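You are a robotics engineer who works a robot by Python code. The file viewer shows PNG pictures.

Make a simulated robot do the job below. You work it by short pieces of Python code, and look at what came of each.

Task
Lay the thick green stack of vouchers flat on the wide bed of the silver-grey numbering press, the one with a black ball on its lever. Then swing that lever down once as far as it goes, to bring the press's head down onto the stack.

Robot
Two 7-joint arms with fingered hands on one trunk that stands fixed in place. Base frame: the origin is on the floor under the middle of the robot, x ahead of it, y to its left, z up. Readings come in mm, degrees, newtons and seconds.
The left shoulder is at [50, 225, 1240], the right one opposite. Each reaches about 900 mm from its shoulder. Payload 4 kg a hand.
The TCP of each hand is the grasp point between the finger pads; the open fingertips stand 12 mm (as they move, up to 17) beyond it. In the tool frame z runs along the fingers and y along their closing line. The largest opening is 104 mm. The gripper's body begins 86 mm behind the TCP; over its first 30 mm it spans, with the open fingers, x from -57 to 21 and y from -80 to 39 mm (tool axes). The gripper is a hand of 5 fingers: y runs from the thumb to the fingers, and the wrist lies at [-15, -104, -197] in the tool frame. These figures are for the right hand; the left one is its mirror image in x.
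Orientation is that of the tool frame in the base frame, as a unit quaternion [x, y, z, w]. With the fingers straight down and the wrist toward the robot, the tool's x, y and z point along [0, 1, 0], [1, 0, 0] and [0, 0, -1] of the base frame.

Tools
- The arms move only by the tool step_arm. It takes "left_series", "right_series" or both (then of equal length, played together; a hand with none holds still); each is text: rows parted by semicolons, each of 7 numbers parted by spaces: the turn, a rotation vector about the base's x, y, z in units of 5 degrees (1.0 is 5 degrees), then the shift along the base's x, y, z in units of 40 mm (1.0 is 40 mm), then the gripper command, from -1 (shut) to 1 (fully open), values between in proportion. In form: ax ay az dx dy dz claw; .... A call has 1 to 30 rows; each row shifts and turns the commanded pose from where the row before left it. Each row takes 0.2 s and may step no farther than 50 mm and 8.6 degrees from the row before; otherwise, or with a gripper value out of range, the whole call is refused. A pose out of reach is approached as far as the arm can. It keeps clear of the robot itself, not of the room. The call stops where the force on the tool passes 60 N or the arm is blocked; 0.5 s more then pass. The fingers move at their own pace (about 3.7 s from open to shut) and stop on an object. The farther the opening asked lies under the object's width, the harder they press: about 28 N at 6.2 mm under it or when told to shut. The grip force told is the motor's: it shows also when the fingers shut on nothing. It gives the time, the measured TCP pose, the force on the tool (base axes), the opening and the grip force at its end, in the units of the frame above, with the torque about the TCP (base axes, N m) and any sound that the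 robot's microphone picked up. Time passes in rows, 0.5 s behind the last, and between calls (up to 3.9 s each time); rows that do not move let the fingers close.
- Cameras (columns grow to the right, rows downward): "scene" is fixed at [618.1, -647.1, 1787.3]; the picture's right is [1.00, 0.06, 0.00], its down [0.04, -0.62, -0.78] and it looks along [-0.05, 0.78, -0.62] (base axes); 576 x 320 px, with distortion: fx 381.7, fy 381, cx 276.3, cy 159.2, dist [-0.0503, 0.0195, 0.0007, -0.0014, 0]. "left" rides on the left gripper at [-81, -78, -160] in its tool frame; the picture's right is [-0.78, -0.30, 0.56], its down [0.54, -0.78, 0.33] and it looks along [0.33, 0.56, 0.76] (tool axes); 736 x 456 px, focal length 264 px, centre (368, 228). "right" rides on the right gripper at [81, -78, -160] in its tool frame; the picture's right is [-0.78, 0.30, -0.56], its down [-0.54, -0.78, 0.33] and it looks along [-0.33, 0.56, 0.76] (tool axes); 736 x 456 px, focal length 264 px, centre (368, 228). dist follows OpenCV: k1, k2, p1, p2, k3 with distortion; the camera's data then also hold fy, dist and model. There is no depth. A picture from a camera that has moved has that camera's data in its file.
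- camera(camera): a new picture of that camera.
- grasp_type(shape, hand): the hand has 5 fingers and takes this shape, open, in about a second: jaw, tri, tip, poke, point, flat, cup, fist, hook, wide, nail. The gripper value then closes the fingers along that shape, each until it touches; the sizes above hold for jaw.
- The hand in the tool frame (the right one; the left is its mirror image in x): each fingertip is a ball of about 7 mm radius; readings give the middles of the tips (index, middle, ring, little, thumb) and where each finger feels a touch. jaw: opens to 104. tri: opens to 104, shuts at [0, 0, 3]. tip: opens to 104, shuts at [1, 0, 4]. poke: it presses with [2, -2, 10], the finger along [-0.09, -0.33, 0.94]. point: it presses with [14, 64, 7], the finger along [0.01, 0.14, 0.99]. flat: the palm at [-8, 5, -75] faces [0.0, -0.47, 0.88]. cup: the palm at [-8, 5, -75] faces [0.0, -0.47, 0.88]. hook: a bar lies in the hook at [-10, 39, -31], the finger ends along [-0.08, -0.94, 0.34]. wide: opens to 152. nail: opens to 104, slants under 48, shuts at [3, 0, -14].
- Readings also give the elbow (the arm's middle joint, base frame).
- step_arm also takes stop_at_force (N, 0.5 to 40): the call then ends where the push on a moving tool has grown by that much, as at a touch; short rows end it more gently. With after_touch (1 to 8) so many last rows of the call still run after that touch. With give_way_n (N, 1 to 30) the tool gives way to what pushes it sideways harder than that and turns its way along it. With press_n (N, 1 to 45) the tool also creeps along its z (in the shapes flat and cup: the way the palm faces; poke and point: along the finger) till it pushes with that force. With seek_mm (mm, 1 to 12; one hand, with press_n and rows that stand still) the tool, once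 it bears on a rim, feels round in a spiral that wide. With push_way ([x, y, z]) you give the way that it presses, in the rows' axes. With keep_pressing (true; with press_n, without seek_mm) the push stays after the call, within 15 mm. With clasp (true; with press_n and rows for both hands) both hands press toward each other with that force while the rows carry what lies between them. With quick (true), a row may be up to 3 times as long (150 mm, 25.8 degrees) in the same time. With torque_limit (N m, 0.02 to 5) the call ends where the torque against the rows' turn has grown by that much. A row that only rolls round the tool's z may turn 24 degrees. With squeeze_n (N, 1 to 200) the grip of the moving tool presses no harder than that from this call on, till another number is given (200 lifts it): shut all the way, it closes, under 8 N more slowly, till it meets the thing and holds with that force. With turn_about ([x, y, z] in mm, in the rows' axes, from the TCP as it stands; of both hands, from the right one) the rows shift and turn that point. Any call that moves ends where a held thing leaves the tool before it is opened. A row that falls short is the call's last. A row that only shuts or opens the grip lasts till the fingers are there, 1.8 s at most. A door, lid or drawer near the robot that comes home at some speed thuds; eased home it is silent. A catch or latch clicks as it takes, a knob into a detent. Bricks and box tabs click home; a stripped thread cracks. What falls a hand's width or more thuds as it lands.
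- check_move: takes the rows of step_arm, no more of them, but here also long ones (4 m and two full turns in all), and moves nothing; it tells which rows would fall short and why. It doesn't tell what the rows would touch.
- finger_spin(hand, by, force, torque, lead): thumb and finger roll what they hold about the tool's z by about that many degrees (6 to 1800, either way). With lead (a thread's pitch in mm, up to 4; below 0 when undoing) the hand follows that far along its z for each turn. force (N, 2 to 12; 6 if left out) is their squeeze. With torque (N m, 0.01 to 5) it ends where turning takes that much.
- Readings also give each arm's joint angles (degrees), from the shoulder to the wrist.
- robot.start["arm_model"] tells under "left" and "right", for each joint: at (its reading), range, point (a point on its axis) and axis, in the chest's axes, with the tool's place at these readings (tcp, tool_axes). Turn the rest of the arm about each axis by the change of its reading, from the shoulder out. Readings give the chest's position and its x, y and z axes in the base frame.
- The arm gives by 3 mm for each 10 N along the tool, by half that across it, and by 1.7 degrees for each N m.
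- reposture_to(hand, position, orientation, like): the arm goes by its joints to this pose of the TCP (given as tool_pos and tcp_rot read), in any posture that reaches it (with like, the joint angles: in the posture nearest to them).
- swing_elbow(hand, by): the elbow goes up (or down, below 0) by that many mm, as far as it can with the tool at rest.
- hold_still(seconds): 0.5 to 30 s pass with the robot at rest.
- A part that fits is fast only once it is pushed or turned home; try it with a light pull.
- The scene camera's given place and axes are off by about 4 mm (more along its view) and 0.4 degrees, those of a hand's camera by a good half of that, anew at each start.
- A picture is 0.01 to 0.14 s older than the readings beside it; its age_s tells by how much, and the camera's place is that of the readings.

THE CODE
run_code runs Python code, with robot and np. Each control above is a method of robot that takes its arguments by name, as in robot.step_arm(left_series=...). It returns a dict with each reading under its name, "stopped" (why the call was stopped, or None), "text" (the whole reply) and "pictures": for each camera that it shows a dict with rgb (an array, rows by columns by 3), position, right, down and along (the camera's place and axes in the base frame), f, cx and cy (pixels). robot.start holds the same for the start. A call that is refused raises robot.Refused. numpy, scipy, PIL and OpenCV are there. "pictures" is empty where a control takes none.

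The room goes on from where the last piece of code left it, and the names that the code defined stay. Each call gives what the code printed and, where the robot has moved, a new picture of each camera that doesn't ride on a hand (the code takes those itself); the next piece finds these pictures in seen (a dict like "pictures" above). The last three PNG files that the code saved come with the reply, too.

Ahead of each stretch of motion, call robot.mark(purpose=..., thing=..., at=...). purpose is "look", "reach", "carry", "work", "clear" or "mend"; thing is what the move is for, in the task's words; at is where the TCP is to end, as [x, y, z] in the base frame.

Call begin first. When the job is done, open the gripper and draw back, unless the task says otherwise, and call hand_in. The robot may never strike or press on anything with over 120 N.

Request:
begin()

```text
The code runs in /workdir/runs/start0.
time: 0.0
left_tool_pos: [506.3, 219.2, 1441.0]
left_tcp_rot: [0.689, 0.724, -0.001, 0.001]
left_force: [-0.5, 0.0, -0.4]
left_torque: [-0.02, 0.0, -0.02]
left_finger_gap: 103.8
left_finger_force: 0.0
left_shape: jaw
left_fingertips: [[-6.2, 57.8, 2.8], [10.5, 59.0, 3.3], [28.1, 59.5, -0.1], [42.9, 56.8, -18.9], [0.7, -58.8, 1.9]]
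left_joint angles: [127.5, 39.7, -72.7, 83.9, 87.3, -108.7, 46.0]
left_elbow: [270.1, 433.5, 1417.0]
right_tool_pos: [443.7, -127.6, 1499.5]
right_tcp_rot: [0.69, 0.724, 0.0, -0.001]
right_force: [0.1, 0.2, -1.1]
right_torque: [0.03, 0.0, 0.0]
right_finger_gap: 103.6
right_finger_force: 0.2
right_shape: jaw
right_fingertips: [[5.3, 58.3, 2.5], [-11.0, 58.9, 4.4], [-27.9, 59.0, 0.2], [-42.5, 57.7, -19.5], [-0.1, -59.2, 2.0]]
right_joint angles: [139.0, 29.7, -76.4, 80.1, -81.5, 109.6, -128.7]
right_elbow: [252.5, -382.1, 1482.0]
chest position: [0.8, 0.9, 1241.0]
chest axes: [[1.0, 0.0, 0.0], [0.0, 1.0, 0.0], [0.0, 0.0, 1.0]]
at 0 s; pictures: scene
```

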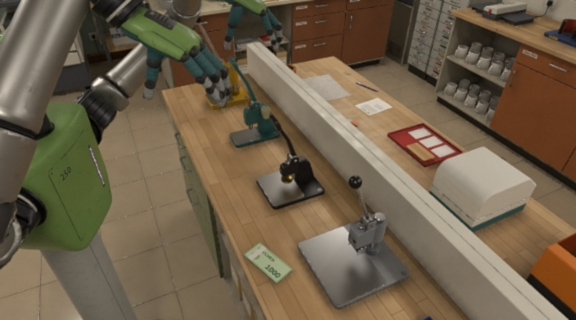

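```python
import cv2, json
from PIL import Image
print(robot.start.keys())
print(robot.start['arm_model'])
P={}
for c in ['scene','left','right']:
    r=robot.camera(camera=c)
    p=r['pictures'][c]; P[c]=p
    print(c,{k:v for k,v in p.items() if k!='rgb'})
    im=Image.fromarray(p['rgb'])
    im.resize((im.width*(3 if c=='scene' else 2),im.height*(3 if c=='scene' else 2)),Image.LANCZOS).save(c+'.png')
```

```text
dict_keys(['stopped', 'text', 'time', 'left_tool_pos', 'left_tcp_rot', 'left_force', 'left_torque', 'left_finger_gap', 'left_finger_force', 'left_shape', 'left_fingertips', 'left_joint angles', 'left_elbow', 'right_tool_pos', 'right_tcp_rot', 'right_force', 'right_torque', 'right_finger_gap', 'right_finger_force', 'right_shape', 'right_fingertips', 'right_joint angles', 'right_elbow', 'chest position', 'chest axes', 'pictures', 'arm_model'])
{'left': {'at': [127.49, 39.66, -72.71, 83.95, 87.33, -108.71, 46.02], 'range': [[-66.0, 170.0], [-23.0, 147.0], [-147.0, 147.0], [2.0, 144.0], [-164.0, 164.0], [-115.0, 115.0], [-172.0, 172.0]], 'point': [[50.0, 155.0, 0.0], [50.0, 225.0, 0.0], [114.1, 292.0, 49.2], [269.8, 433.7, 176.1], [319.9, 377.8, 253.1], [401.9, 228.9, 399.6], [434.9, 230.4, 355.6]], 'axis': [[0.0, -1.0, 0.0], [-0.6087, 0.0, 0.7934], [-0.6108, -0.6382, -0.4686], [0.7317, -0.2288, -0.6421], [-0.3653, 0.6637, -0.6527], [-0.5408, -0.7221, -0.4315], [-0.6004, -0.0279, 0.7992]], 'slides': [False, False, False, False, False, False, False], 'tcp': [506.8, 218.7, 202.3], 'tool_axes': [[-0.0483, 0.9988, -0.0015], [0.9988, 0.0483, -0.0009], [-0.0009, -0.0015, -1.0]]}, 'right': {'at': [139.01, 29.7, -76.39, 80.08, -81.45, 109.58, -128.73], 'range': [[-66.0, 170.0], [-23.0, 147.0], [-147.0, 147.0], [2.0, 144.0], [-164.0, 164.0], [-115.0, 115.0], [-172.0, 172.0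]], 'point': [[50.0, -155.0, 0.0], [50.0, -225.0, 0.0], [109.8, -277.0, 68.8], [252.2, -381.5, 239.8], [287.7, -315.4, 316.8], [340.2, -147.9, 456.6], [373.3, -146.3, 412.6]], 'axis': [[0.0, -1.0, 0.0], [0.7548, 0.0, -0.6559], [0.5697, -0.4955, 0.6557], [-0.8101, -0.2044, 0.5495], [0.2343, 0.7463, 0.623], [-0.6519, 0.596, -0.4688], [0.601, 0.0291, -0.7987]], 'slides': [False, False, False, False, False, False, False], 'tcp': [443.8, -127.8, 259.3], 'tool_axes': [[-0.0471, 0.9989, 0.0009], [0.9989, 0.0471, -0.0001], [-0.0002, 0.0009, -1.0]]}}
scene {'position': array([ 618.1, -647.1, 1787.3]), 'right': array([0.9982, 0.0602, 0.    ]), 'down': array([ 0.0375, -0.6218, -0.7823]), 'along': array([-0.0471,  0.7809, -0.6229]), 'f': 381.7, 'cx': 276.3, 'cy': 159.2, 'fy': 381.0, 'dist': array([-0.0503,  0.0195,  0.0007, -0.0014,  0.    ]), 'model': 'radial', 'age_s': 0.088}
left {'position': array([ 434. ,  134.7, 1600.1]), 'right': array([-0.2597, -0.7904, -0.555 ]), 'down': array([-0.8022,  0.4964, -0.3315]), 'along': array([ 0.5375,  0.3591, -0.7629]), 'f': 263.6, 'cx': 368.0, 'cy': 228.0, 'age_s': 0.116}
right {'position': array([ 363.8,  -50. , 1659.2]), 'right': array([ 0.3337, -0.7618,  0.5553]), 'down': array([-0.751 , -0.5709, -0.3319]), 'along': array([ 0.5698, -0.3062, -0.7625]), 'f': 263.6, 'cx': 368.0, 'cy': 228.0, 'age_s': 0.111}
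at 0 s; pictures: scene.png, left.png, right.png
```

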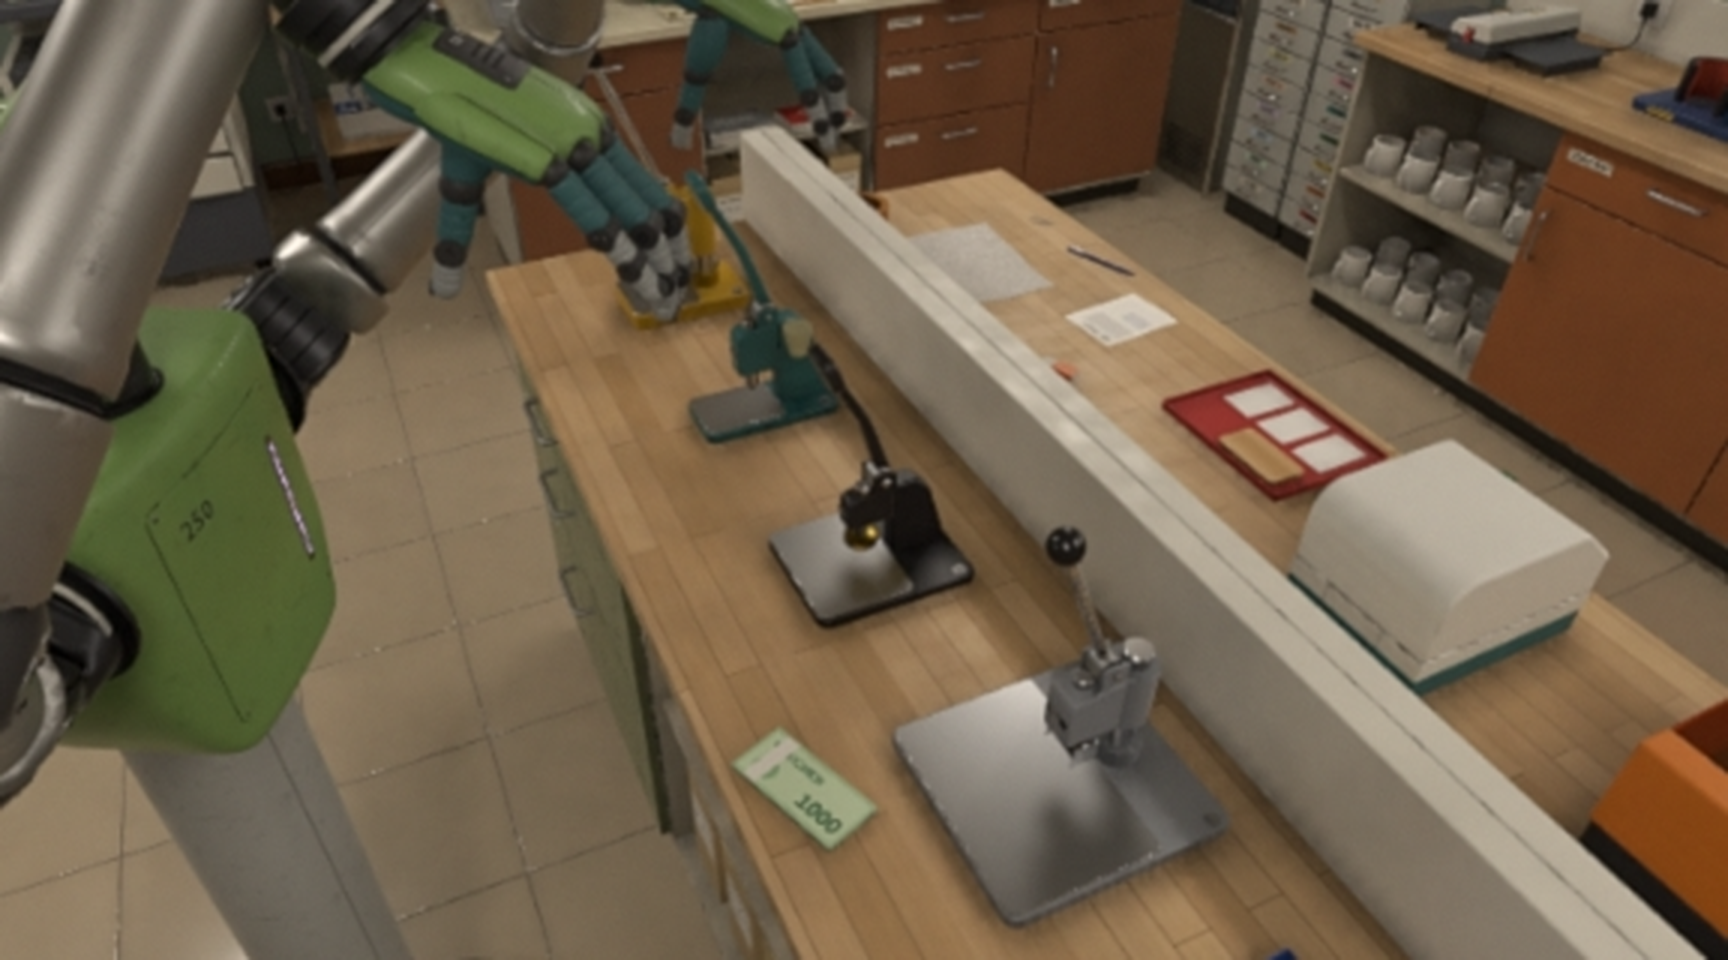

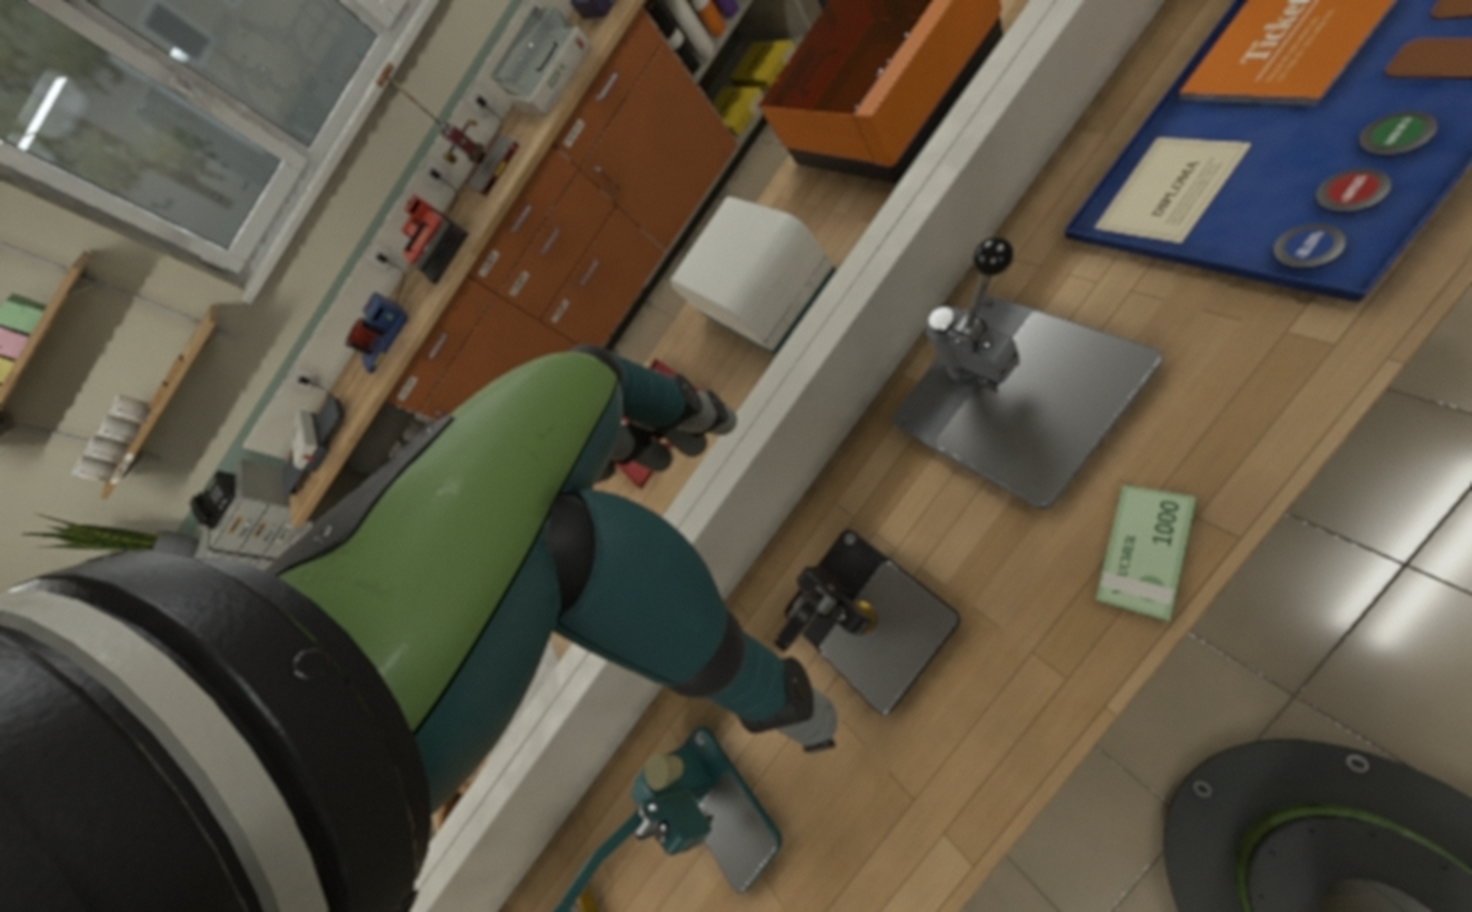

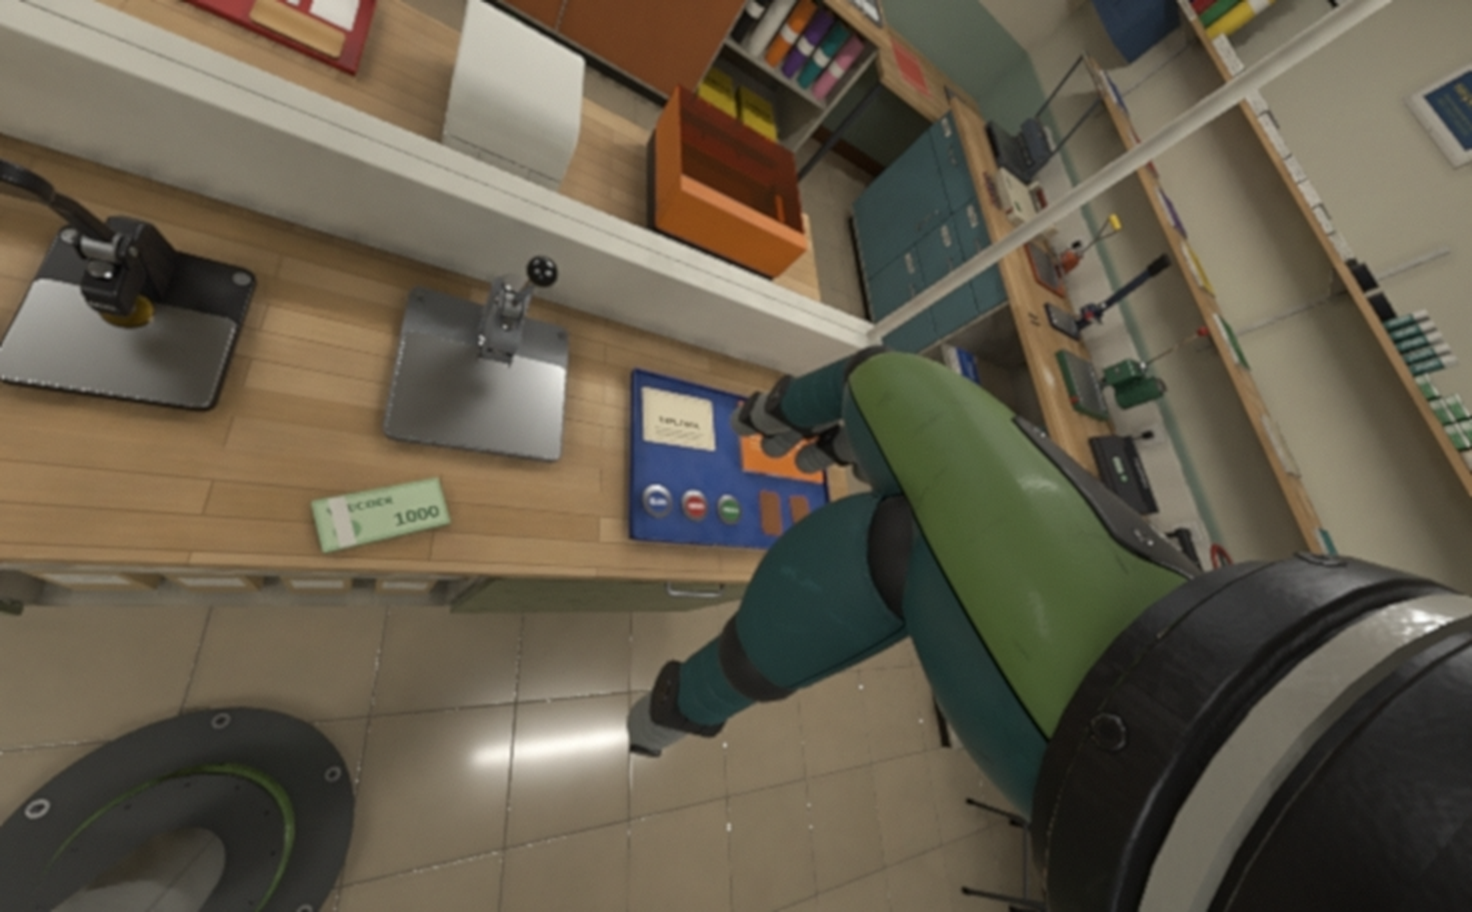

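```python
def grab(c,n=4):
    ims=[];p=None
    for i in range(n):
        p=robot.camera(camera=c)['pictures'][c]; ims.append(p['rgb'].astype(np.float32))
    p=dict(p); p['rgb']=np.clip(np.mean(ims,0),0,255).astype(np.uint8)
    return p
def crop(p,box,s,name,grid=10,gain=1.0):
    x0,y0,x1,y1=box
    im=p['rgb'][y0:y1,x0:x1]
    im=cv2.resize(im,None,fx=s,fy=s,interpolation=cv2.INTER_CUBIC)
    im=np.ascontiguousarray((255*(im/255.)**(1/gain)).astype(np.uint8))
    for x in range((x0//grid+1)*grid,x1,grid):
        X=int((x-x0+0.5)*s); cv2.line(im,(X,0),(X,8),(255,255,0),1); cv2.putText(im,str(x),(X-12,20),0,0.4,(255,255,0),1)
    for y in range((y0//grid+1)*grid,y1,grid):
        Y=int((y-y0+0.5)*s); cv2.line(im,(0,Y),(8,Y),(255,255,0),1); cv2.putText(im,str(y),(10,Y+4),0,0.4,(255,255,0),1)
    Image.fromarray(im).save(name)
for c in P: P[c]=grab(c)
crop(P['scene'],(235,165,425,315),8,'a.png')
crop(P['left'],(435,105,615,320),6,'b.png')
crop(P['right'],(145,120,305,285),8,'c.png')
```

```text
at 0 s; pictures: a.png, b.png, c.png
```

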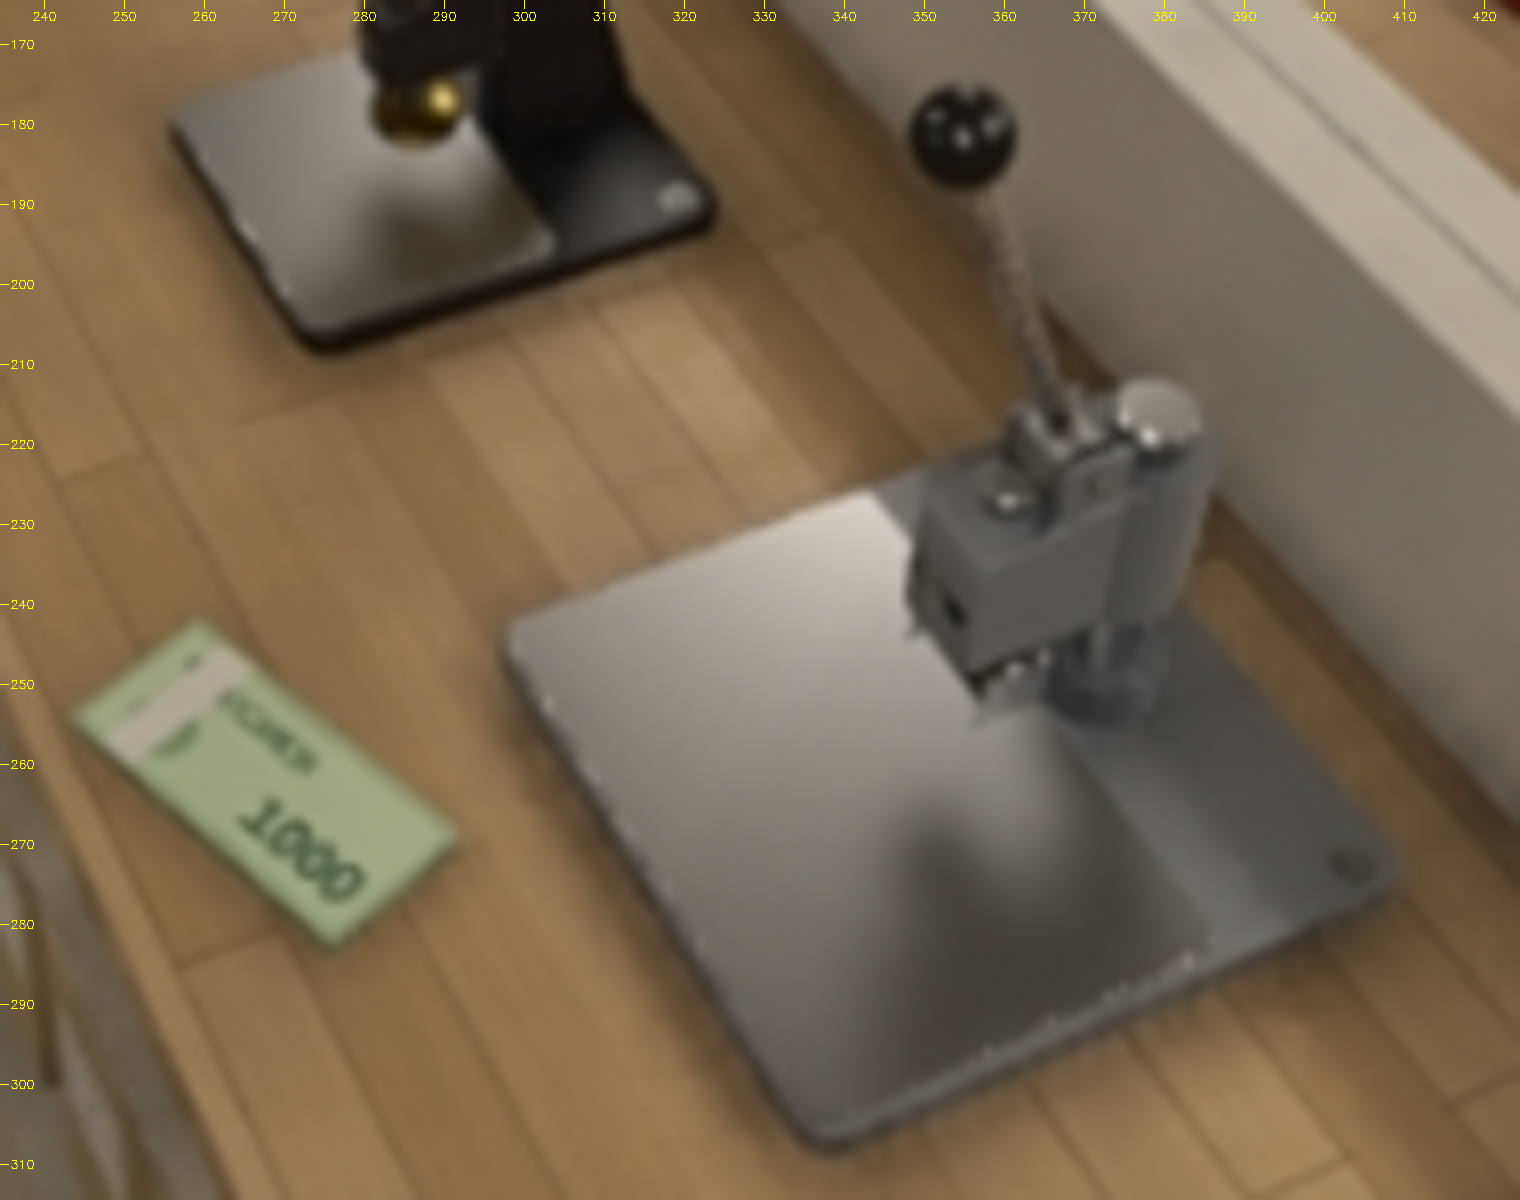

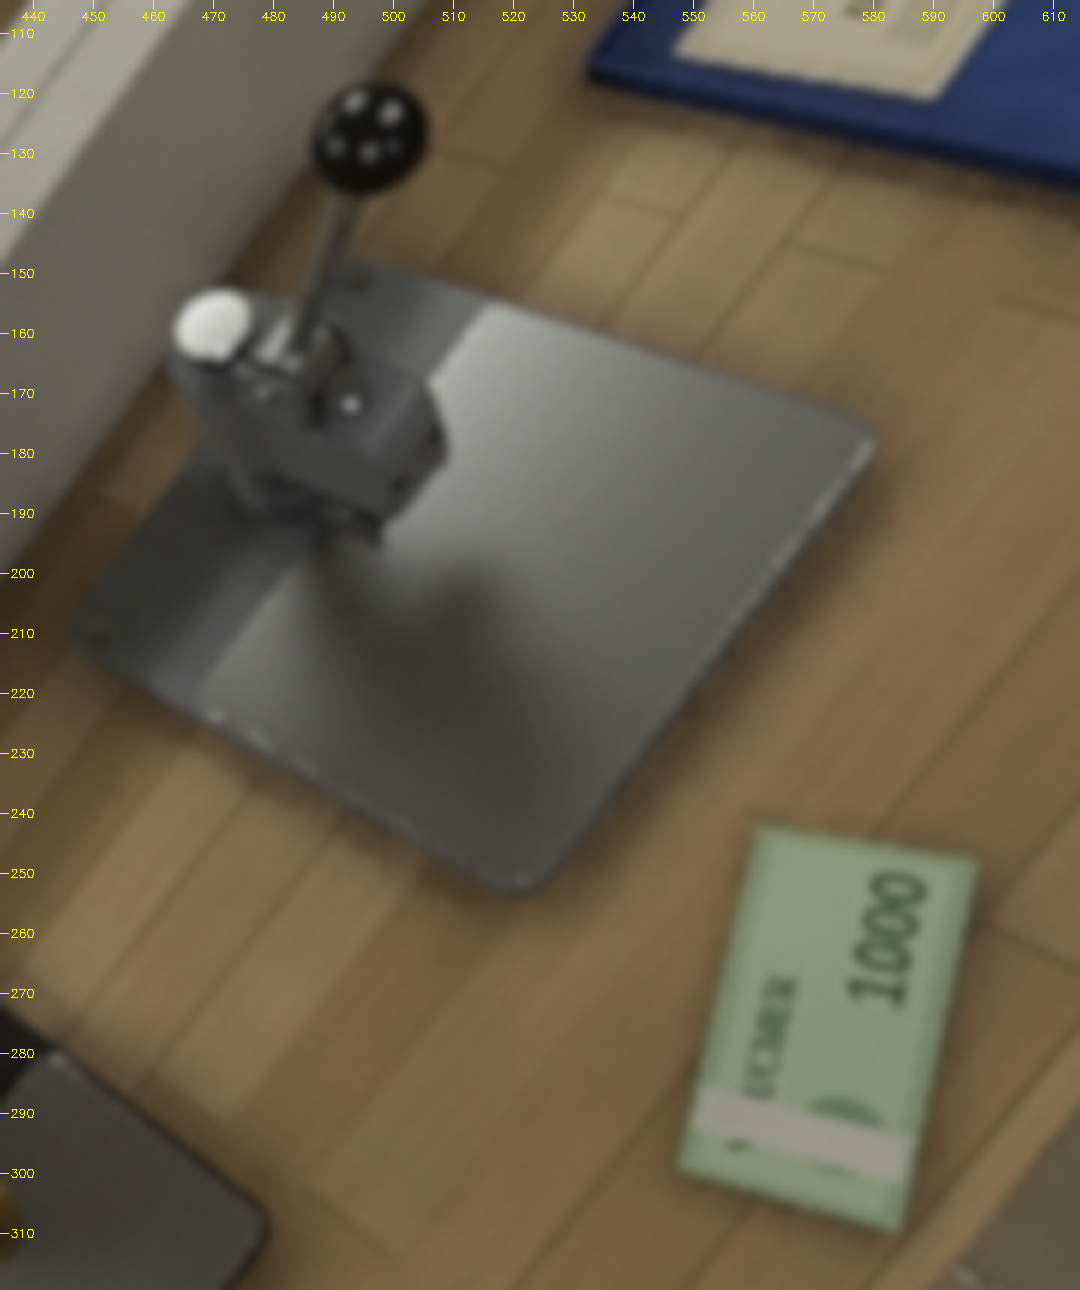

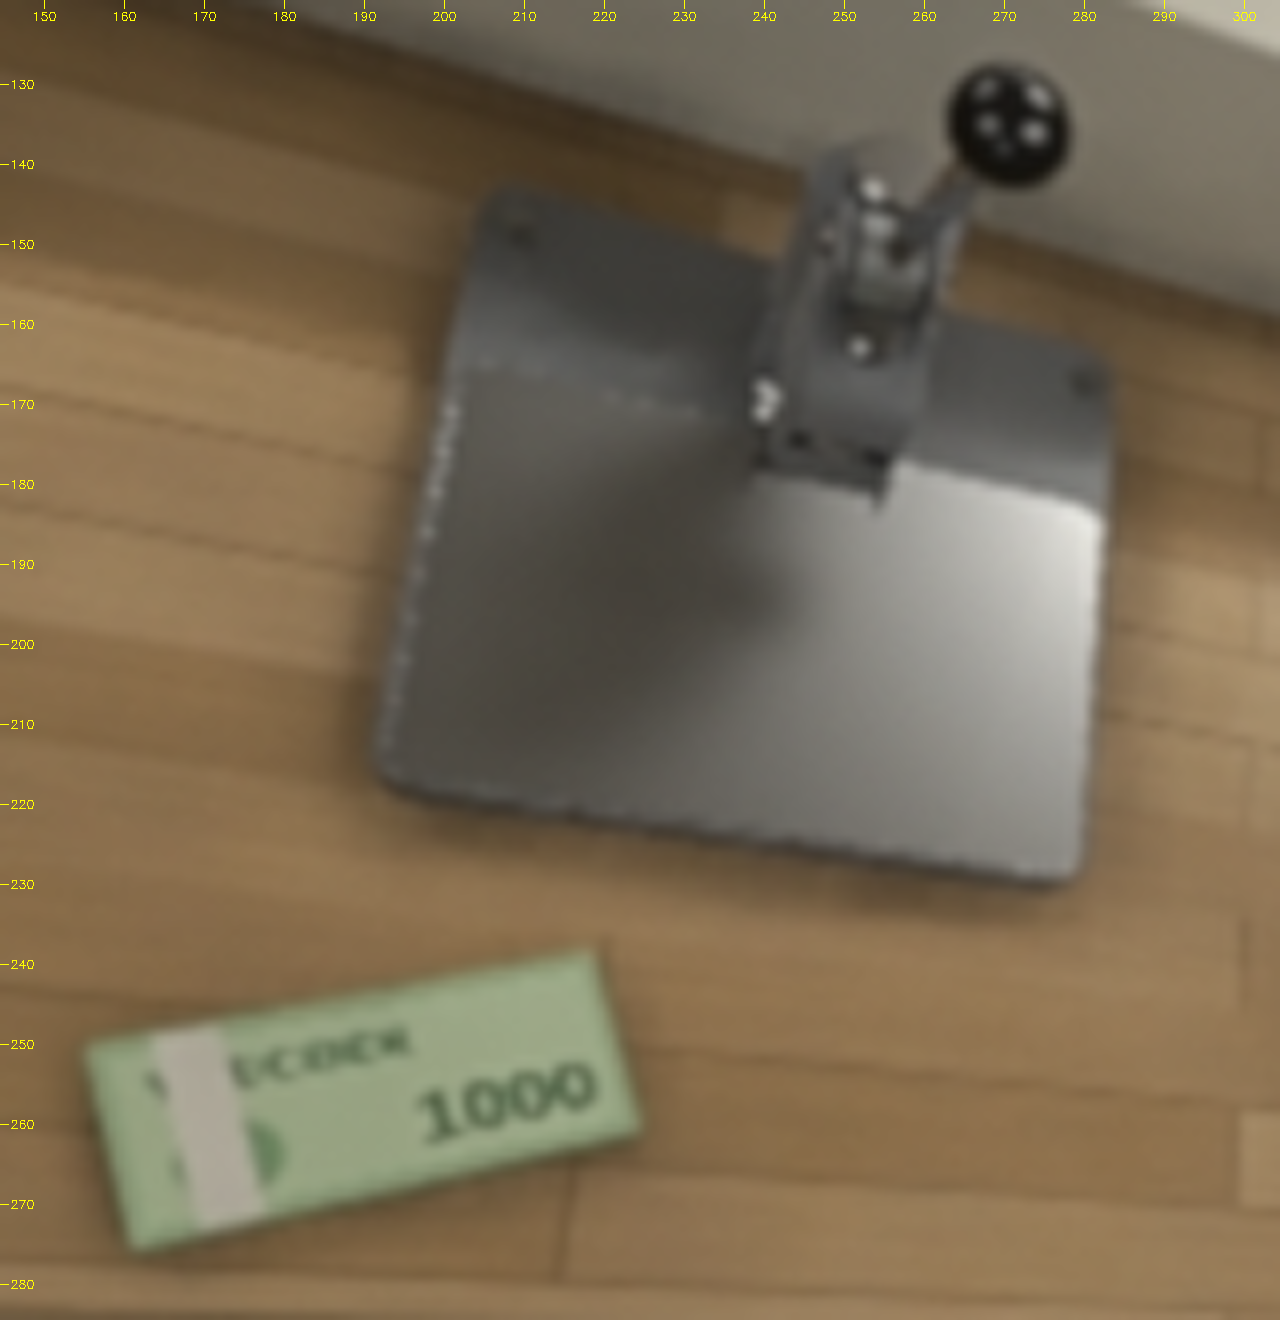

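```python
def ray(p,uv):
    u,v=uv
    if 'dist' in p:
        K=np.array([[p['f'],0,p['cx']],[0,p['fy'],p['cy']],[0,0,1]])
        x,y=cv2.undistortPoints(np.array([[[u,v]]],float),K,p['dist'])[0,0]
    else:
        x=(u-p['cx'])/p['f']; y=(v-p['cy'])/p['f']
    d=p['along']+x*p['right']+y*p['down']
    return np.array(p['position'],float),d/np.linalg.norm(d)
def proj(p,X):
    d=np.array(X,float)-p['position']
    x,y,z=d@p['right'],d@p['down'],d@p['along']
    if 'dist' in p:
        K=np.array([[p['f'],0,p['cx']],[0,p['fy'],p['cy']],[0,0,1]])
        return cv2.projectPoints(np.array([[x,y,z]]),np.zeros(3),np.zeros(3),K,p['dist'])[0][0,0]
    return np.array([p['cx']+p['f']*x/z,p['cy']+p['f']*y/z])
def tri(obs):
    A=np.zeros((3,3));b=np.zeros(3)
    for p,uv in obs:
        o,d=ray(p,uv);M=np.eye(3)-np.outer(d,d);A+=M;b+=M@o
    X=np.linalg.solve(A,b)
    return X,[np.round(proj(p,X)-np.array(uv),1).tolist() for p,uv in obs]
def onz(p,uv,z):
    o,d=ray(p,uv); return o+d*(z-o[2])/d[2]
np.set_printoptions(precision=1,suppress=True)
S=lambda x,y:(P['scene'],(235+x/8-.5,165+y/8-.5))
L=lambda x,y:(P['left'],(435+x/6-.5,105+y/6-.5))
R_=lambda x,y:(P['right'],(145+x/8-.5,120+y/8-.5))
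pts={'ball':[S(963,137),L(370,137),R_(1009,125)],
's_bandfar':[S(203,620),L(676,1167),R_(82,1045)],
's_bandnear':[S(70,716),L(901,1234),R_(131,1254)],
's_numfar':[S(462,834),L(756,821),R_(594,948)],
's_numnear':[S(335,945),L(980,859),R_(643,1134)],
'bed_nearL':[S(497,630),L(522,905),R_(373,783)],
'bed_nearR':[S(825,1145),L(884,432),R_(1080,884)],
'bed_farL':[S(868,490),L(200,700),R_(465,355)],
'bed_farR':[S(1220,940),L(490,302),R_(1103,515)],
'screwR':[S(1352,864),L(356,282),R_(1083,382)],
'ramtop':[S(1008,497),L(350,403),R_(862,345)],
'coltop':[S(1157,412),L(213,323)],
'leverbase':[S(1060,418),L(300,345),R_(898,248)],
}
X={}
for k,o in pts.items():
    X[k],e=tri(o); print(k,X[k],e)
```

```text
ball [ 763.4   41.4 1182.2] [[-0.4, -1.2], [-2.7, 2.6], [3.3, 2.1]]
s_bandfar [520.4 113.3 852.5] [[-0.3, -0.7], [-2.0, 1.6], [3.7, 0.8]]
s_bandnear [474.7  63.4 853.9] [[-0.4, -0.7], [-2.3, 1.4], [3.4, 0.7]]
s_numfar [624.8  18.9 856.1] [[0.2, -1.0], [-1.7, 1.8], [2.7, 1.1]]
s_numnear [579.8 -31.  856.1] [[-0.5, -0.7], [-2.4, 1.6], [2.8, 0.5]]
bed_nearL [633.3 106.5 861.6] [[-0.6, -0.4], [-1.7, 1.0], [2.5, 0.6]]
bed_nearR [ 744.5 -102.6  862.8] [[-0.9, -0.5], [-2.6, 1.4], [2.2, 0.6]]
bed_farL [779.1 177.  874. ] [[-0.3, -1.0], [-2.0, 1.5], [3.5, 1.9]]
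bed_farR [885.5 -24.3 874.3] [[-0.4, -0.7], [-1.5, 1.7], [2.1, 0.8]]
screwR [939.3  14.1 868.4] [[-0.4, -0.9], [-1.8, 1.9], [2.5, 1.1]]
ramtop [803.6  64.4 996.6] [[-0.9, -0.6], [-2.3, 1.7], [3.0, 1.1]]
coltop [ 856.3   83.7 1019.8] [[0.2, -0.2], [0.3, 0.2]]
leverbase [ 817.6   70.2 1031.5] [[-0.6, -0.8], [-2.4, 1.4], [2.6, 1.8]]
at 0 s; pictures: none, as the robot has not moved
```

```python
from scipy.spatial.transform import Rotation as Rot, Slerp
from scipy.optimize import least_squares
def adj(p,v):
    q=dict(p); Rm=Rot.from_rotvec(np.radians(v[:3])).as_matrix()
    for k in ['right','down','along']: q[k]=Rm@p[k]
    q['position']=p['position']+v[3:6]; return q
names=['scene','left','right']
def cname(p):
    for n in names:
        if P[n] is p: return n
keys=list(pts)
def res(v):
    C={n:adj(P[n],v[6*i:6*i+6]) for i,n in enumerate(names)}
    r=[]
    for j,k in enumerate(keys):
        Xk=v[18+3*j:21+3*j]
        w=0.4 if (k.startswith('s_') or k in('ball','screwR')) else 1.0
        for p,uv in pts[k]: r+=list((proj(C[cname(p)],Xk)-uv)/w)
    r+=list(v[0:3]/0.3)+list(v[3:6]/4)+list(v[6:9]/0.25)+list(v[9:12]/2.5)+list(v[12:15]/0.25)+list(v[15:18]/2.5)
    return np.array(r)
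v0=np.concatenate([np.zeros(18)]+[X[k] for k in keys])
sol=least_squares(res,v0); v=sol.x
np.set_printoptions(precision=2,suppress=True)
print(v[:18].reshape(3,6),sol.cost)
C={n:adj(P[n],v[6*i:6*i+6]) for i,n in enumerate(names)}
for j,k in enumerate(keys):
    X[k]=v[18+3*j:21+3*j]; print(k,X[k],[np.round(proj(C[cname(p)],X[k])-uv,1).tolist() for p,uv in pts[k]])
crop(P['scene'],(335,168,400,268),12,'a.png',gain=1.4)
crop(P['left'],(450,110,530,210),12,'b.png',gain=1.4)
crop(P['scene'],(238,235,300,290),18,'c.png',gain=1.0)
```

```text
[[ 0.15  0.05  0.02 -1.2   1.76  1.02]
 [ 0.09  0.11  0.19 -0.28  2.7   0.4 ]
 [-0.18 -0.11 -0.23  0.75 -3.39 -0.8 ]] 8.271266086260972
ball [ 761.91   41.14 1184.86] [[-0.0, -0.2], [-0.2, 0.1], [0.2, 0.2]]
s_bandfar [519.66 112.36 858.61] [[0.0, -0.0], [-0.0, 0.1], [0.1, 0.0]]
s_bandnear [474.26  62.7  859.89] [[-0.1, 0.0], [-0.0, -0.1], [-0.1, 0.1]]
s_numfar [623.77  18.8  861.17] [[0.6, -0.2], [0.3, 0.2], [-0.2, 0.1]]
s_numnear [578.78 -30.98 861.32] [[-0.2, 0.1], [0.0, 0.0], [0.1, -0.3]]
bed_nearL [631.96 105.57 867.  ] [[-0.2, 0.4], [0.2, -0.6], [-0.7, -0.3]]
bed_nearR [ 742.69 -102.17  867.47] [[-0.6, 0.3], [-0.2, -0.4], [-0.1, -0.3]]
bed_farL [776.77 175.89 879.38] [[-0.1, -0.2], [-0.5, -0.1], [0.2, 0.5]]
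bed_farR [883.31 -24.01 878.51] [[0.0, 0.1], [0.3, -0.1], [-0.3, -0.4]]
screwR [936.77  13.93 872.7 ] [[-0.1, 0.1], [-0.0, 0.1], [0.1, -0.1]]
ramtop [ 801.54   63.86 1000.43] [[-0.6, 0.4], [-0.3, -0.2], [0.2, -0.2]]
coltop [ 854.44   89.02 1020.75] [[0.2, -0.1], [0.1, 0.1]]
leverbase [ 815.6    69.75 1034.86] [[-0.3, 0.2], [-0.4, -0.6], [-0.3, 0.4]]
at 0 s; pictures: a.png, b.png, c.png
```

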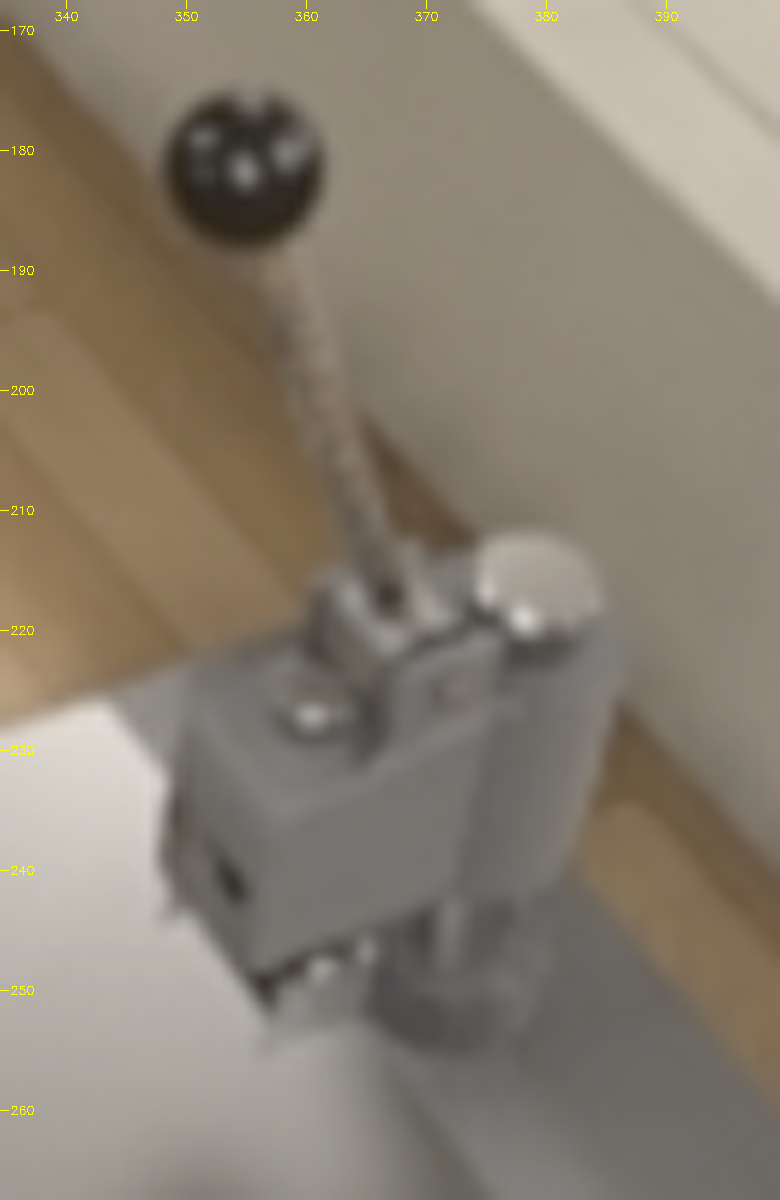

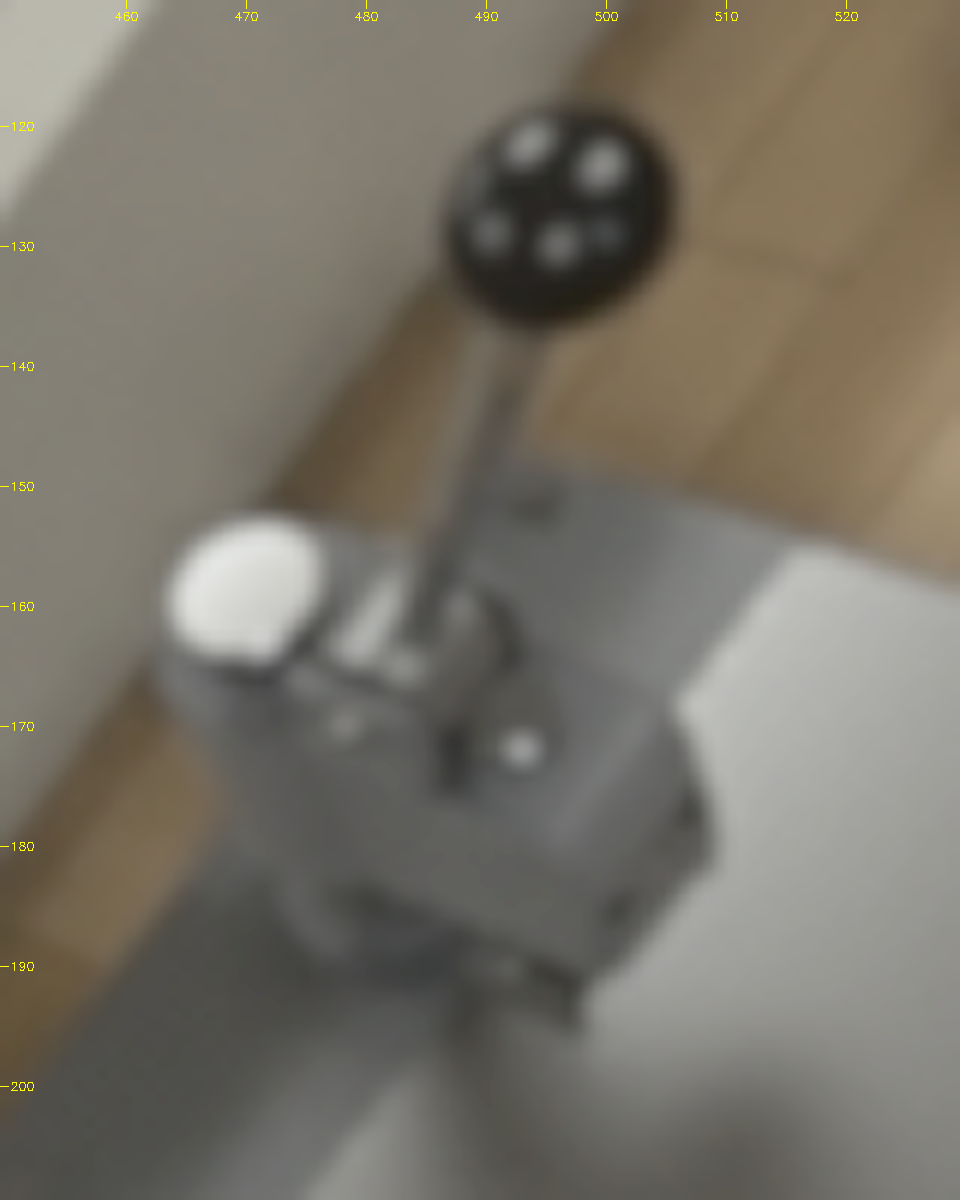

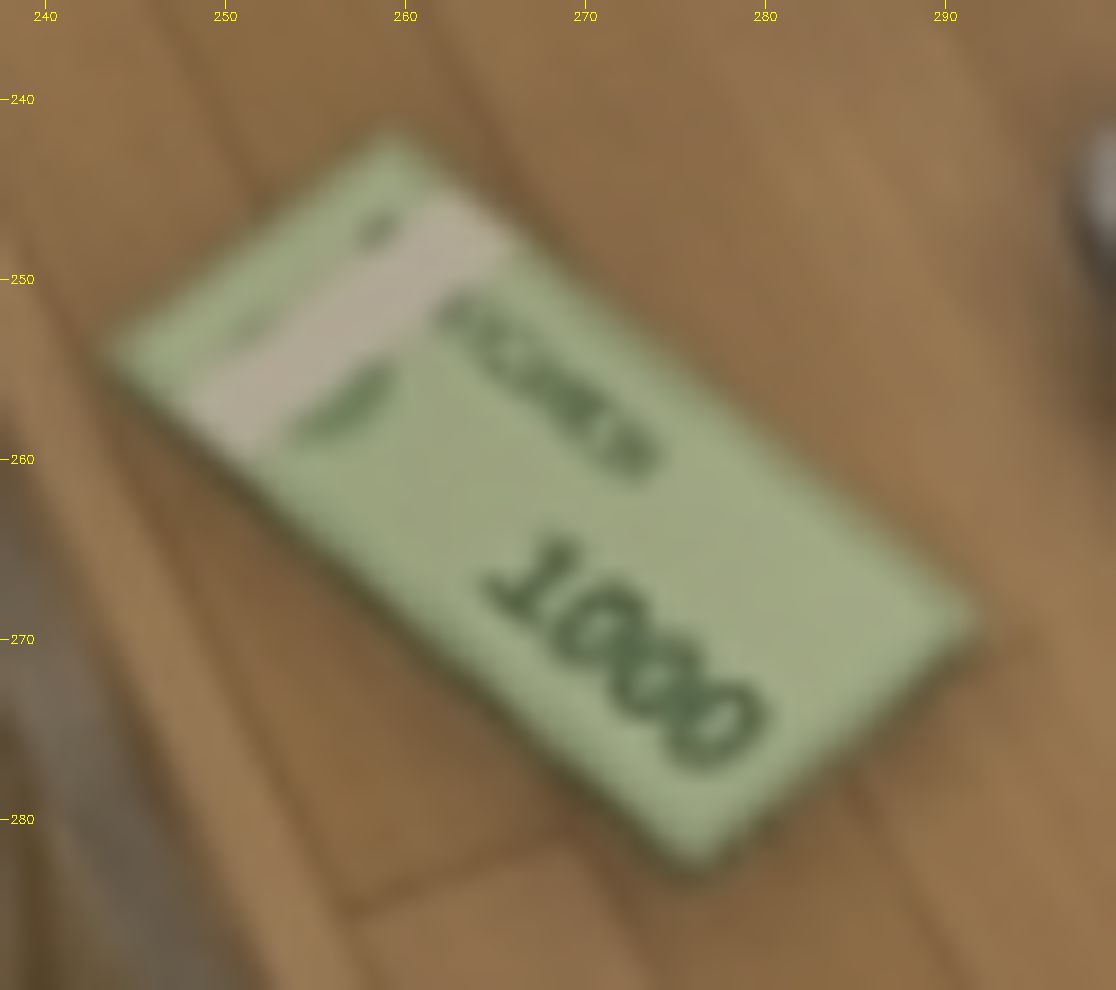

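```python
def projN(p,Xs):
    d=Xs-p['position']; x,y,z=d@p['right'],d@p['down'],d@p['along']
    if 'dist' in p:
        K=np.array([[p['f'],0,p['cx']],[0,p['fy'],p['cy']],[0,0,1]])
        return cv2.projectPoints(np.stack([x,y,z],1),np.zeros(3),np.zeros(3),K,p['dist'])[0][:,0]
    return np.stack([p['cx']+p['f']*x/z,p['cy']+p['f']*y/z],1)
def ortho(p,o,eu,ev,ur,vr,s=1):
    U,V=np.meshgrid(np.arange(ur[0],ur[1],1/s),np.arange(vr[0],vr[1],1/s))
    Xs=np.array(o,float)+U.reshape(-1,1)*np.array(eu,float)+V.reshape(-1,1)*np.array(ev,float)
    uv=projN(p,Xs).reshape(U.shape+(2,)).astype(np.float32)
    return cv2.remap(p['rgb'],uv[...,0],uv[...,1],cv2.INTER_CUBIC)
def hp(im):
    g=im.astype(np.float32).mean(2); return cv2.GaussianBlur(g,(0,0),1.5)-cv2.GaussianBlur(g,(0,0),8)
for c0 in [(640,-120),(720,-200),(560,200),(690,220)]:
    out=[]
    for z in np.arange(835,866,1):
        I=[hp(ortho(C[n],(c0[0],c0[1],z),(1,0,0),(0,-1,0),(-45,45),(-45,45))) for n in names]
        out.append([z]+[np.corrcoef(I[a].ravel(),I[b].ravel())[0,1] for a,b in[(0,1),(0,2),(1,2)]])
    out=np.array(out); print(c0,[(out[out[:,k].argmax(),0],round(out[:,k].max(),2)) for k in(1,2,3)])
S2=lambda x,y:(C['scene'],(335+x/12-.5,168+y/12-.5))
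L2=lambda x,y:(C['left'],(450+x/12-.5,110+y/12-.5))
R2=lambda x,y:(C['right'],(145+x/8-.5,120+y/8-.5))
S3=lambda x,y:(C['scene'],(238+x/18-.5,235+y/18-.5))
print('joint',tri([S3(345,918),R2(562,1283)]))
print('headFR',tri([S2(262,1050),R2(878,512)]))
print('headFL',tri([S2(162,920),L2(582,1038),R2(752,472)]))
print('blockFRtop',tri([S2(275,810),L2(680,700)]))
print('blockFLtop',tri([S2(195,695),L2(562,850)]))
ang=np.degrees(np.arctan2(*( (X['bed_nearL']-X['bed_nearR'])+(X['bed_farL']-X['bed_farR']))[[1,0]]))-90
print(ang)
A=np.array([np.cos(np.radians(ang)),np.sin(np.radians(ang)),0]); B=np.array([-A[1],A[0],0]); Z=np.array([0,0,1.])
H=X['ramtop']*[1,1,0]
loc=lambda Q:np.array([(Q-H)@A,(Q-H)@B,Q[2]])
for k in keys: print(k,loc(X[k]))
def onb(o_,b):
    o,d=ray(*o_); return o+d*(b-(o-H)@B)/(d@B)
for b in (15,18,21): print('pivot',b,loc(onb(S2(452,692),-b)),loc(onb(L2(345,724),b)),loc(onb(R2(827,240),b)))
```

```text
(640, -120) [(np.float64(855.0), np.float64(0.12)), (np.float64(858.0), np.float64(0.12)), (np.float64(859.0), np.float64(0.95))]
numpy/lib/_function_base_impl.py:3065: RuntimeWarning: invalid value encountered in divide
  c /= stddev[:, None]
numpy/lib/_function_base_impl.py:3066: RuntimeWarning: invalid value encountered in divide
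  c /= stddev[None, :]
(720, -200) [(np.float64(835.0), np.float64(nan)), (np.float64(835.0), np.float64(nan)), (np.float64(852.0), np.float64(0.89))]
(560, 200) [(np.float64(854.0), np.float64(0.86)), (np.float64(856.0), np.float64(0.86)), (np.float64(853.0), np.float64(0.94))]
(690, 220) [(np.float64(853.0), np.float64(0.78)), (np.float64(861.0), np.float64(0.83)), (np.float64(853.0), np.float64(0.97))]
joint (array([525.03, -39.62, 856.16]), [[0.0, -0.0], [-0.0, 0.1]])
headFR (array([800.58,  35.89, 914.91]), [[0.1, -0.1], [-0.0, 0.1]])
headFL (array([782.5 ,  76.35, 913.12]), [[0.7, -0.5], [0.2, -0.3], [-0.5, 0.8]])
blockFRtop (array([791.96,  36.16, 999.16]), [[-0.1, 0.0], [-0.0, -0.1]])
blockFLtop (array([776.54,  68.49, 999.69]), [[-0.2, 0.1], [-0.2, -0.2]])
28.05848683889188
ball [ -45.66   -1.41 1184.86]
s_bandfar [-225.93  175.39  858.61]
s_bandnear [-289.37  152.92  859.89]
s_numfar [-178.07   43.86  861.17]
s_numnear [-241.19   21.09  861.32]
bed_nearL [-130.03  116.57  867.  ]
bed_nearR [-130.03 -118.84  867.47]
bed_farL [ 30.83 110.52 879.38]
bed_farR [  30.83 -116.    878.51]
screwR [  95.85 -107.67  872.7 ]
ramtop [   0.      0.   1000.43]
coltop [  58.51   -2.68 1020.75]
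leverbase [  15.18   -1.42 1034.86]
pivot 15 [  28.03  -15.   1009.93] [  24.06   15.   1017.12] [  35.58   15.   1002.1 ]
pivot 18 [  25.02  -18.   1014.39] [  19.83   18.   1024.97] [  19.17   18.   1024.71]
pivot 21 [  22.02  -21.   1018.84] [  15.61   21.   1032.82] [   2.76   21.   1047.32]
at 0 s; pictures: none, as the robot has not moved
```

```python
print('black lever tip',tri([(C['scene'],(272.3,116.3)),(C['left'],(391,320.5))]))
def Rdown(a,tilt=0,roll=0):
    a=np.radians(a); y=np.array([np.cos(a),np.sin(a),0]); z=np.array([0,0,-1.]); x=np.cross(y,z)
    return Rot.from_matrix(np.stack([x,y,z],1))*Rot.from_rotvec([np.radians(-tilt),0,0])*Rot.from_rotvec([0,np.radians(roll),0])
last=robot.start
def pose(h,r=None):
    r=r or last
    return np.array(r[h+'_tool_pos'],float),Rot.from_quat(r[h+'_tcp_rot'])
def rows(p0,R0,poses):
    out=[]
    for p,Rr,g in poses:
        rv=(Rr*R0.inv()).as_rotvec(degrees=True)/5; d=(np.array(p)-p0)/40
        out.append(' '.join('%.4f'%t for t in [*rv,*d,g])); p0=np.array(p,float);R0=Rr
    return '; '.join(out)
def ease(n,k=0.25):
    t=(np.arange(n)+.5)/n; w=np.minimum(1,np.minimum(t,1-t)/k); return np.minimum(1,np.cumsum(w)/w.sum())
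def line(p0,R0,p1,R1,n,g0,g1=None):
    g1=g0 if g1 is None else g1
    sl=Slerp([0,1],Rot.concatenate([R0,R1]))
    return [(p0+(np.array(p1)-p0)*s,sl(s),g0+(g1-g0)*s) for s in ease(n)]
G=lambda mm: mm/52-1
def show(r,h='left'):
    global last
    last=r
    print('\n'.join(l for l in r['text'].split('\n') if not l.startswith('right' if h=='left' else 'left') and not l.startswith('chest')))
p0,R0=pose('left')
W=lambda a,b,z: H+a*A+b*B+z*Z
seq=[((523,64,940),Rdown(48),1),((523,64,868),Rdown(48),1),((523,64,905),Rdown(48),1),(W(-100,62,900),Rdown(28),1),(W(-8,62,900),Rdown(28),1),(W(-8,62,885),Rdown(28),1)]
print(W(-8,62,885))
print(robot.check_move(left_series=rows(p0,R0,seq))['text'])
```

```text
black lever tip (array([ 543.  ,  358.87, 1160.43]), [[-0.0, 0.0], [-0.0, -0.1]])
[765.32 114.81 885.  ]
every row is in reach
left fingertips at the last pose, as now bent (base frame): [[820.0, 136.0, 883.0], [813.0, 152.0, 882.0], [806.0, 167.0, 886.0], [796.0, 179.0, 905.0], [714.0, 87.0, 884.0]]
at 0 s; pictures: scene
```

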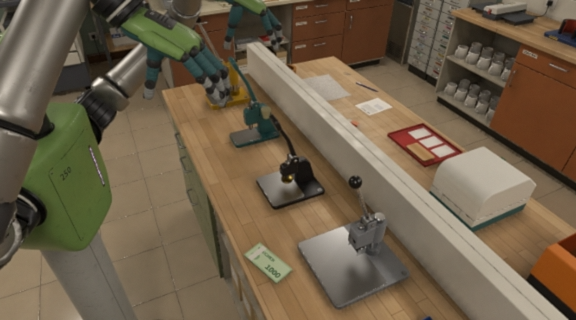

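```python
robot.mark(purpose='reach',thing='green stack of vouchers',at=[523,64,868])
p0,R0=pose('left')
cmd=(np.array([523,64,915.]),Rdown(48))
r=robot.step_arm(left_series=rows(p0,R0,line(p0,R0,*cmd,17,1,G(88))))
show(r)
L1=grab('left'); S1=grab('scene')
print({k:v for k,v in L1.items() if k!='rgb'})
crop(L1,(0,0,736,456),2,'a.png',grid=50)
crop(S1,(180,130,430,320),6,'b.png')
```

```text
time: 3.8
left_tool_pos: [522.2, 63.4, 917.2]
left_tcp_rot: [0.361, 0.933, 0.0, -0.002]
left_force: [-0.4, 0.2, -0.4]
left_torque: [0.03, -0.01, -0.05]
left_finger_gap: 86.3
left_finger_force: 0.1
left_shape: jaw
left_fingertips: [[-6.4, 50.9, 4.0], [11.3, 51.6, 4.0], [26.9, 52.2, 0.0], [43.3, 51.9, -15.6], [-0.1, -52.5, 2.5]]
left_joint angles: [87.0, 16.6, -107.5, 99.2, 57.2, -97.9, 134.1]
left_elbow: [390.8, 303.2, 1215.6]
left joints allow a turn about the tool's z of: [100.0, -50.0]
{'position': array([ 531. ,  -48.9, 1073.5]), 'right': array([ 0.37, -0.74, -0.56]), 'down': array([-0.92, -0.21, -0.33]), 'along': array([ 0.12,  0.63, -0.76]), 'f': 263.6, 'cx': 368.0, 'cy': 228.0, 'age_s': 0.089}
at 4 s; pictures: scene, a.png, b.png
```

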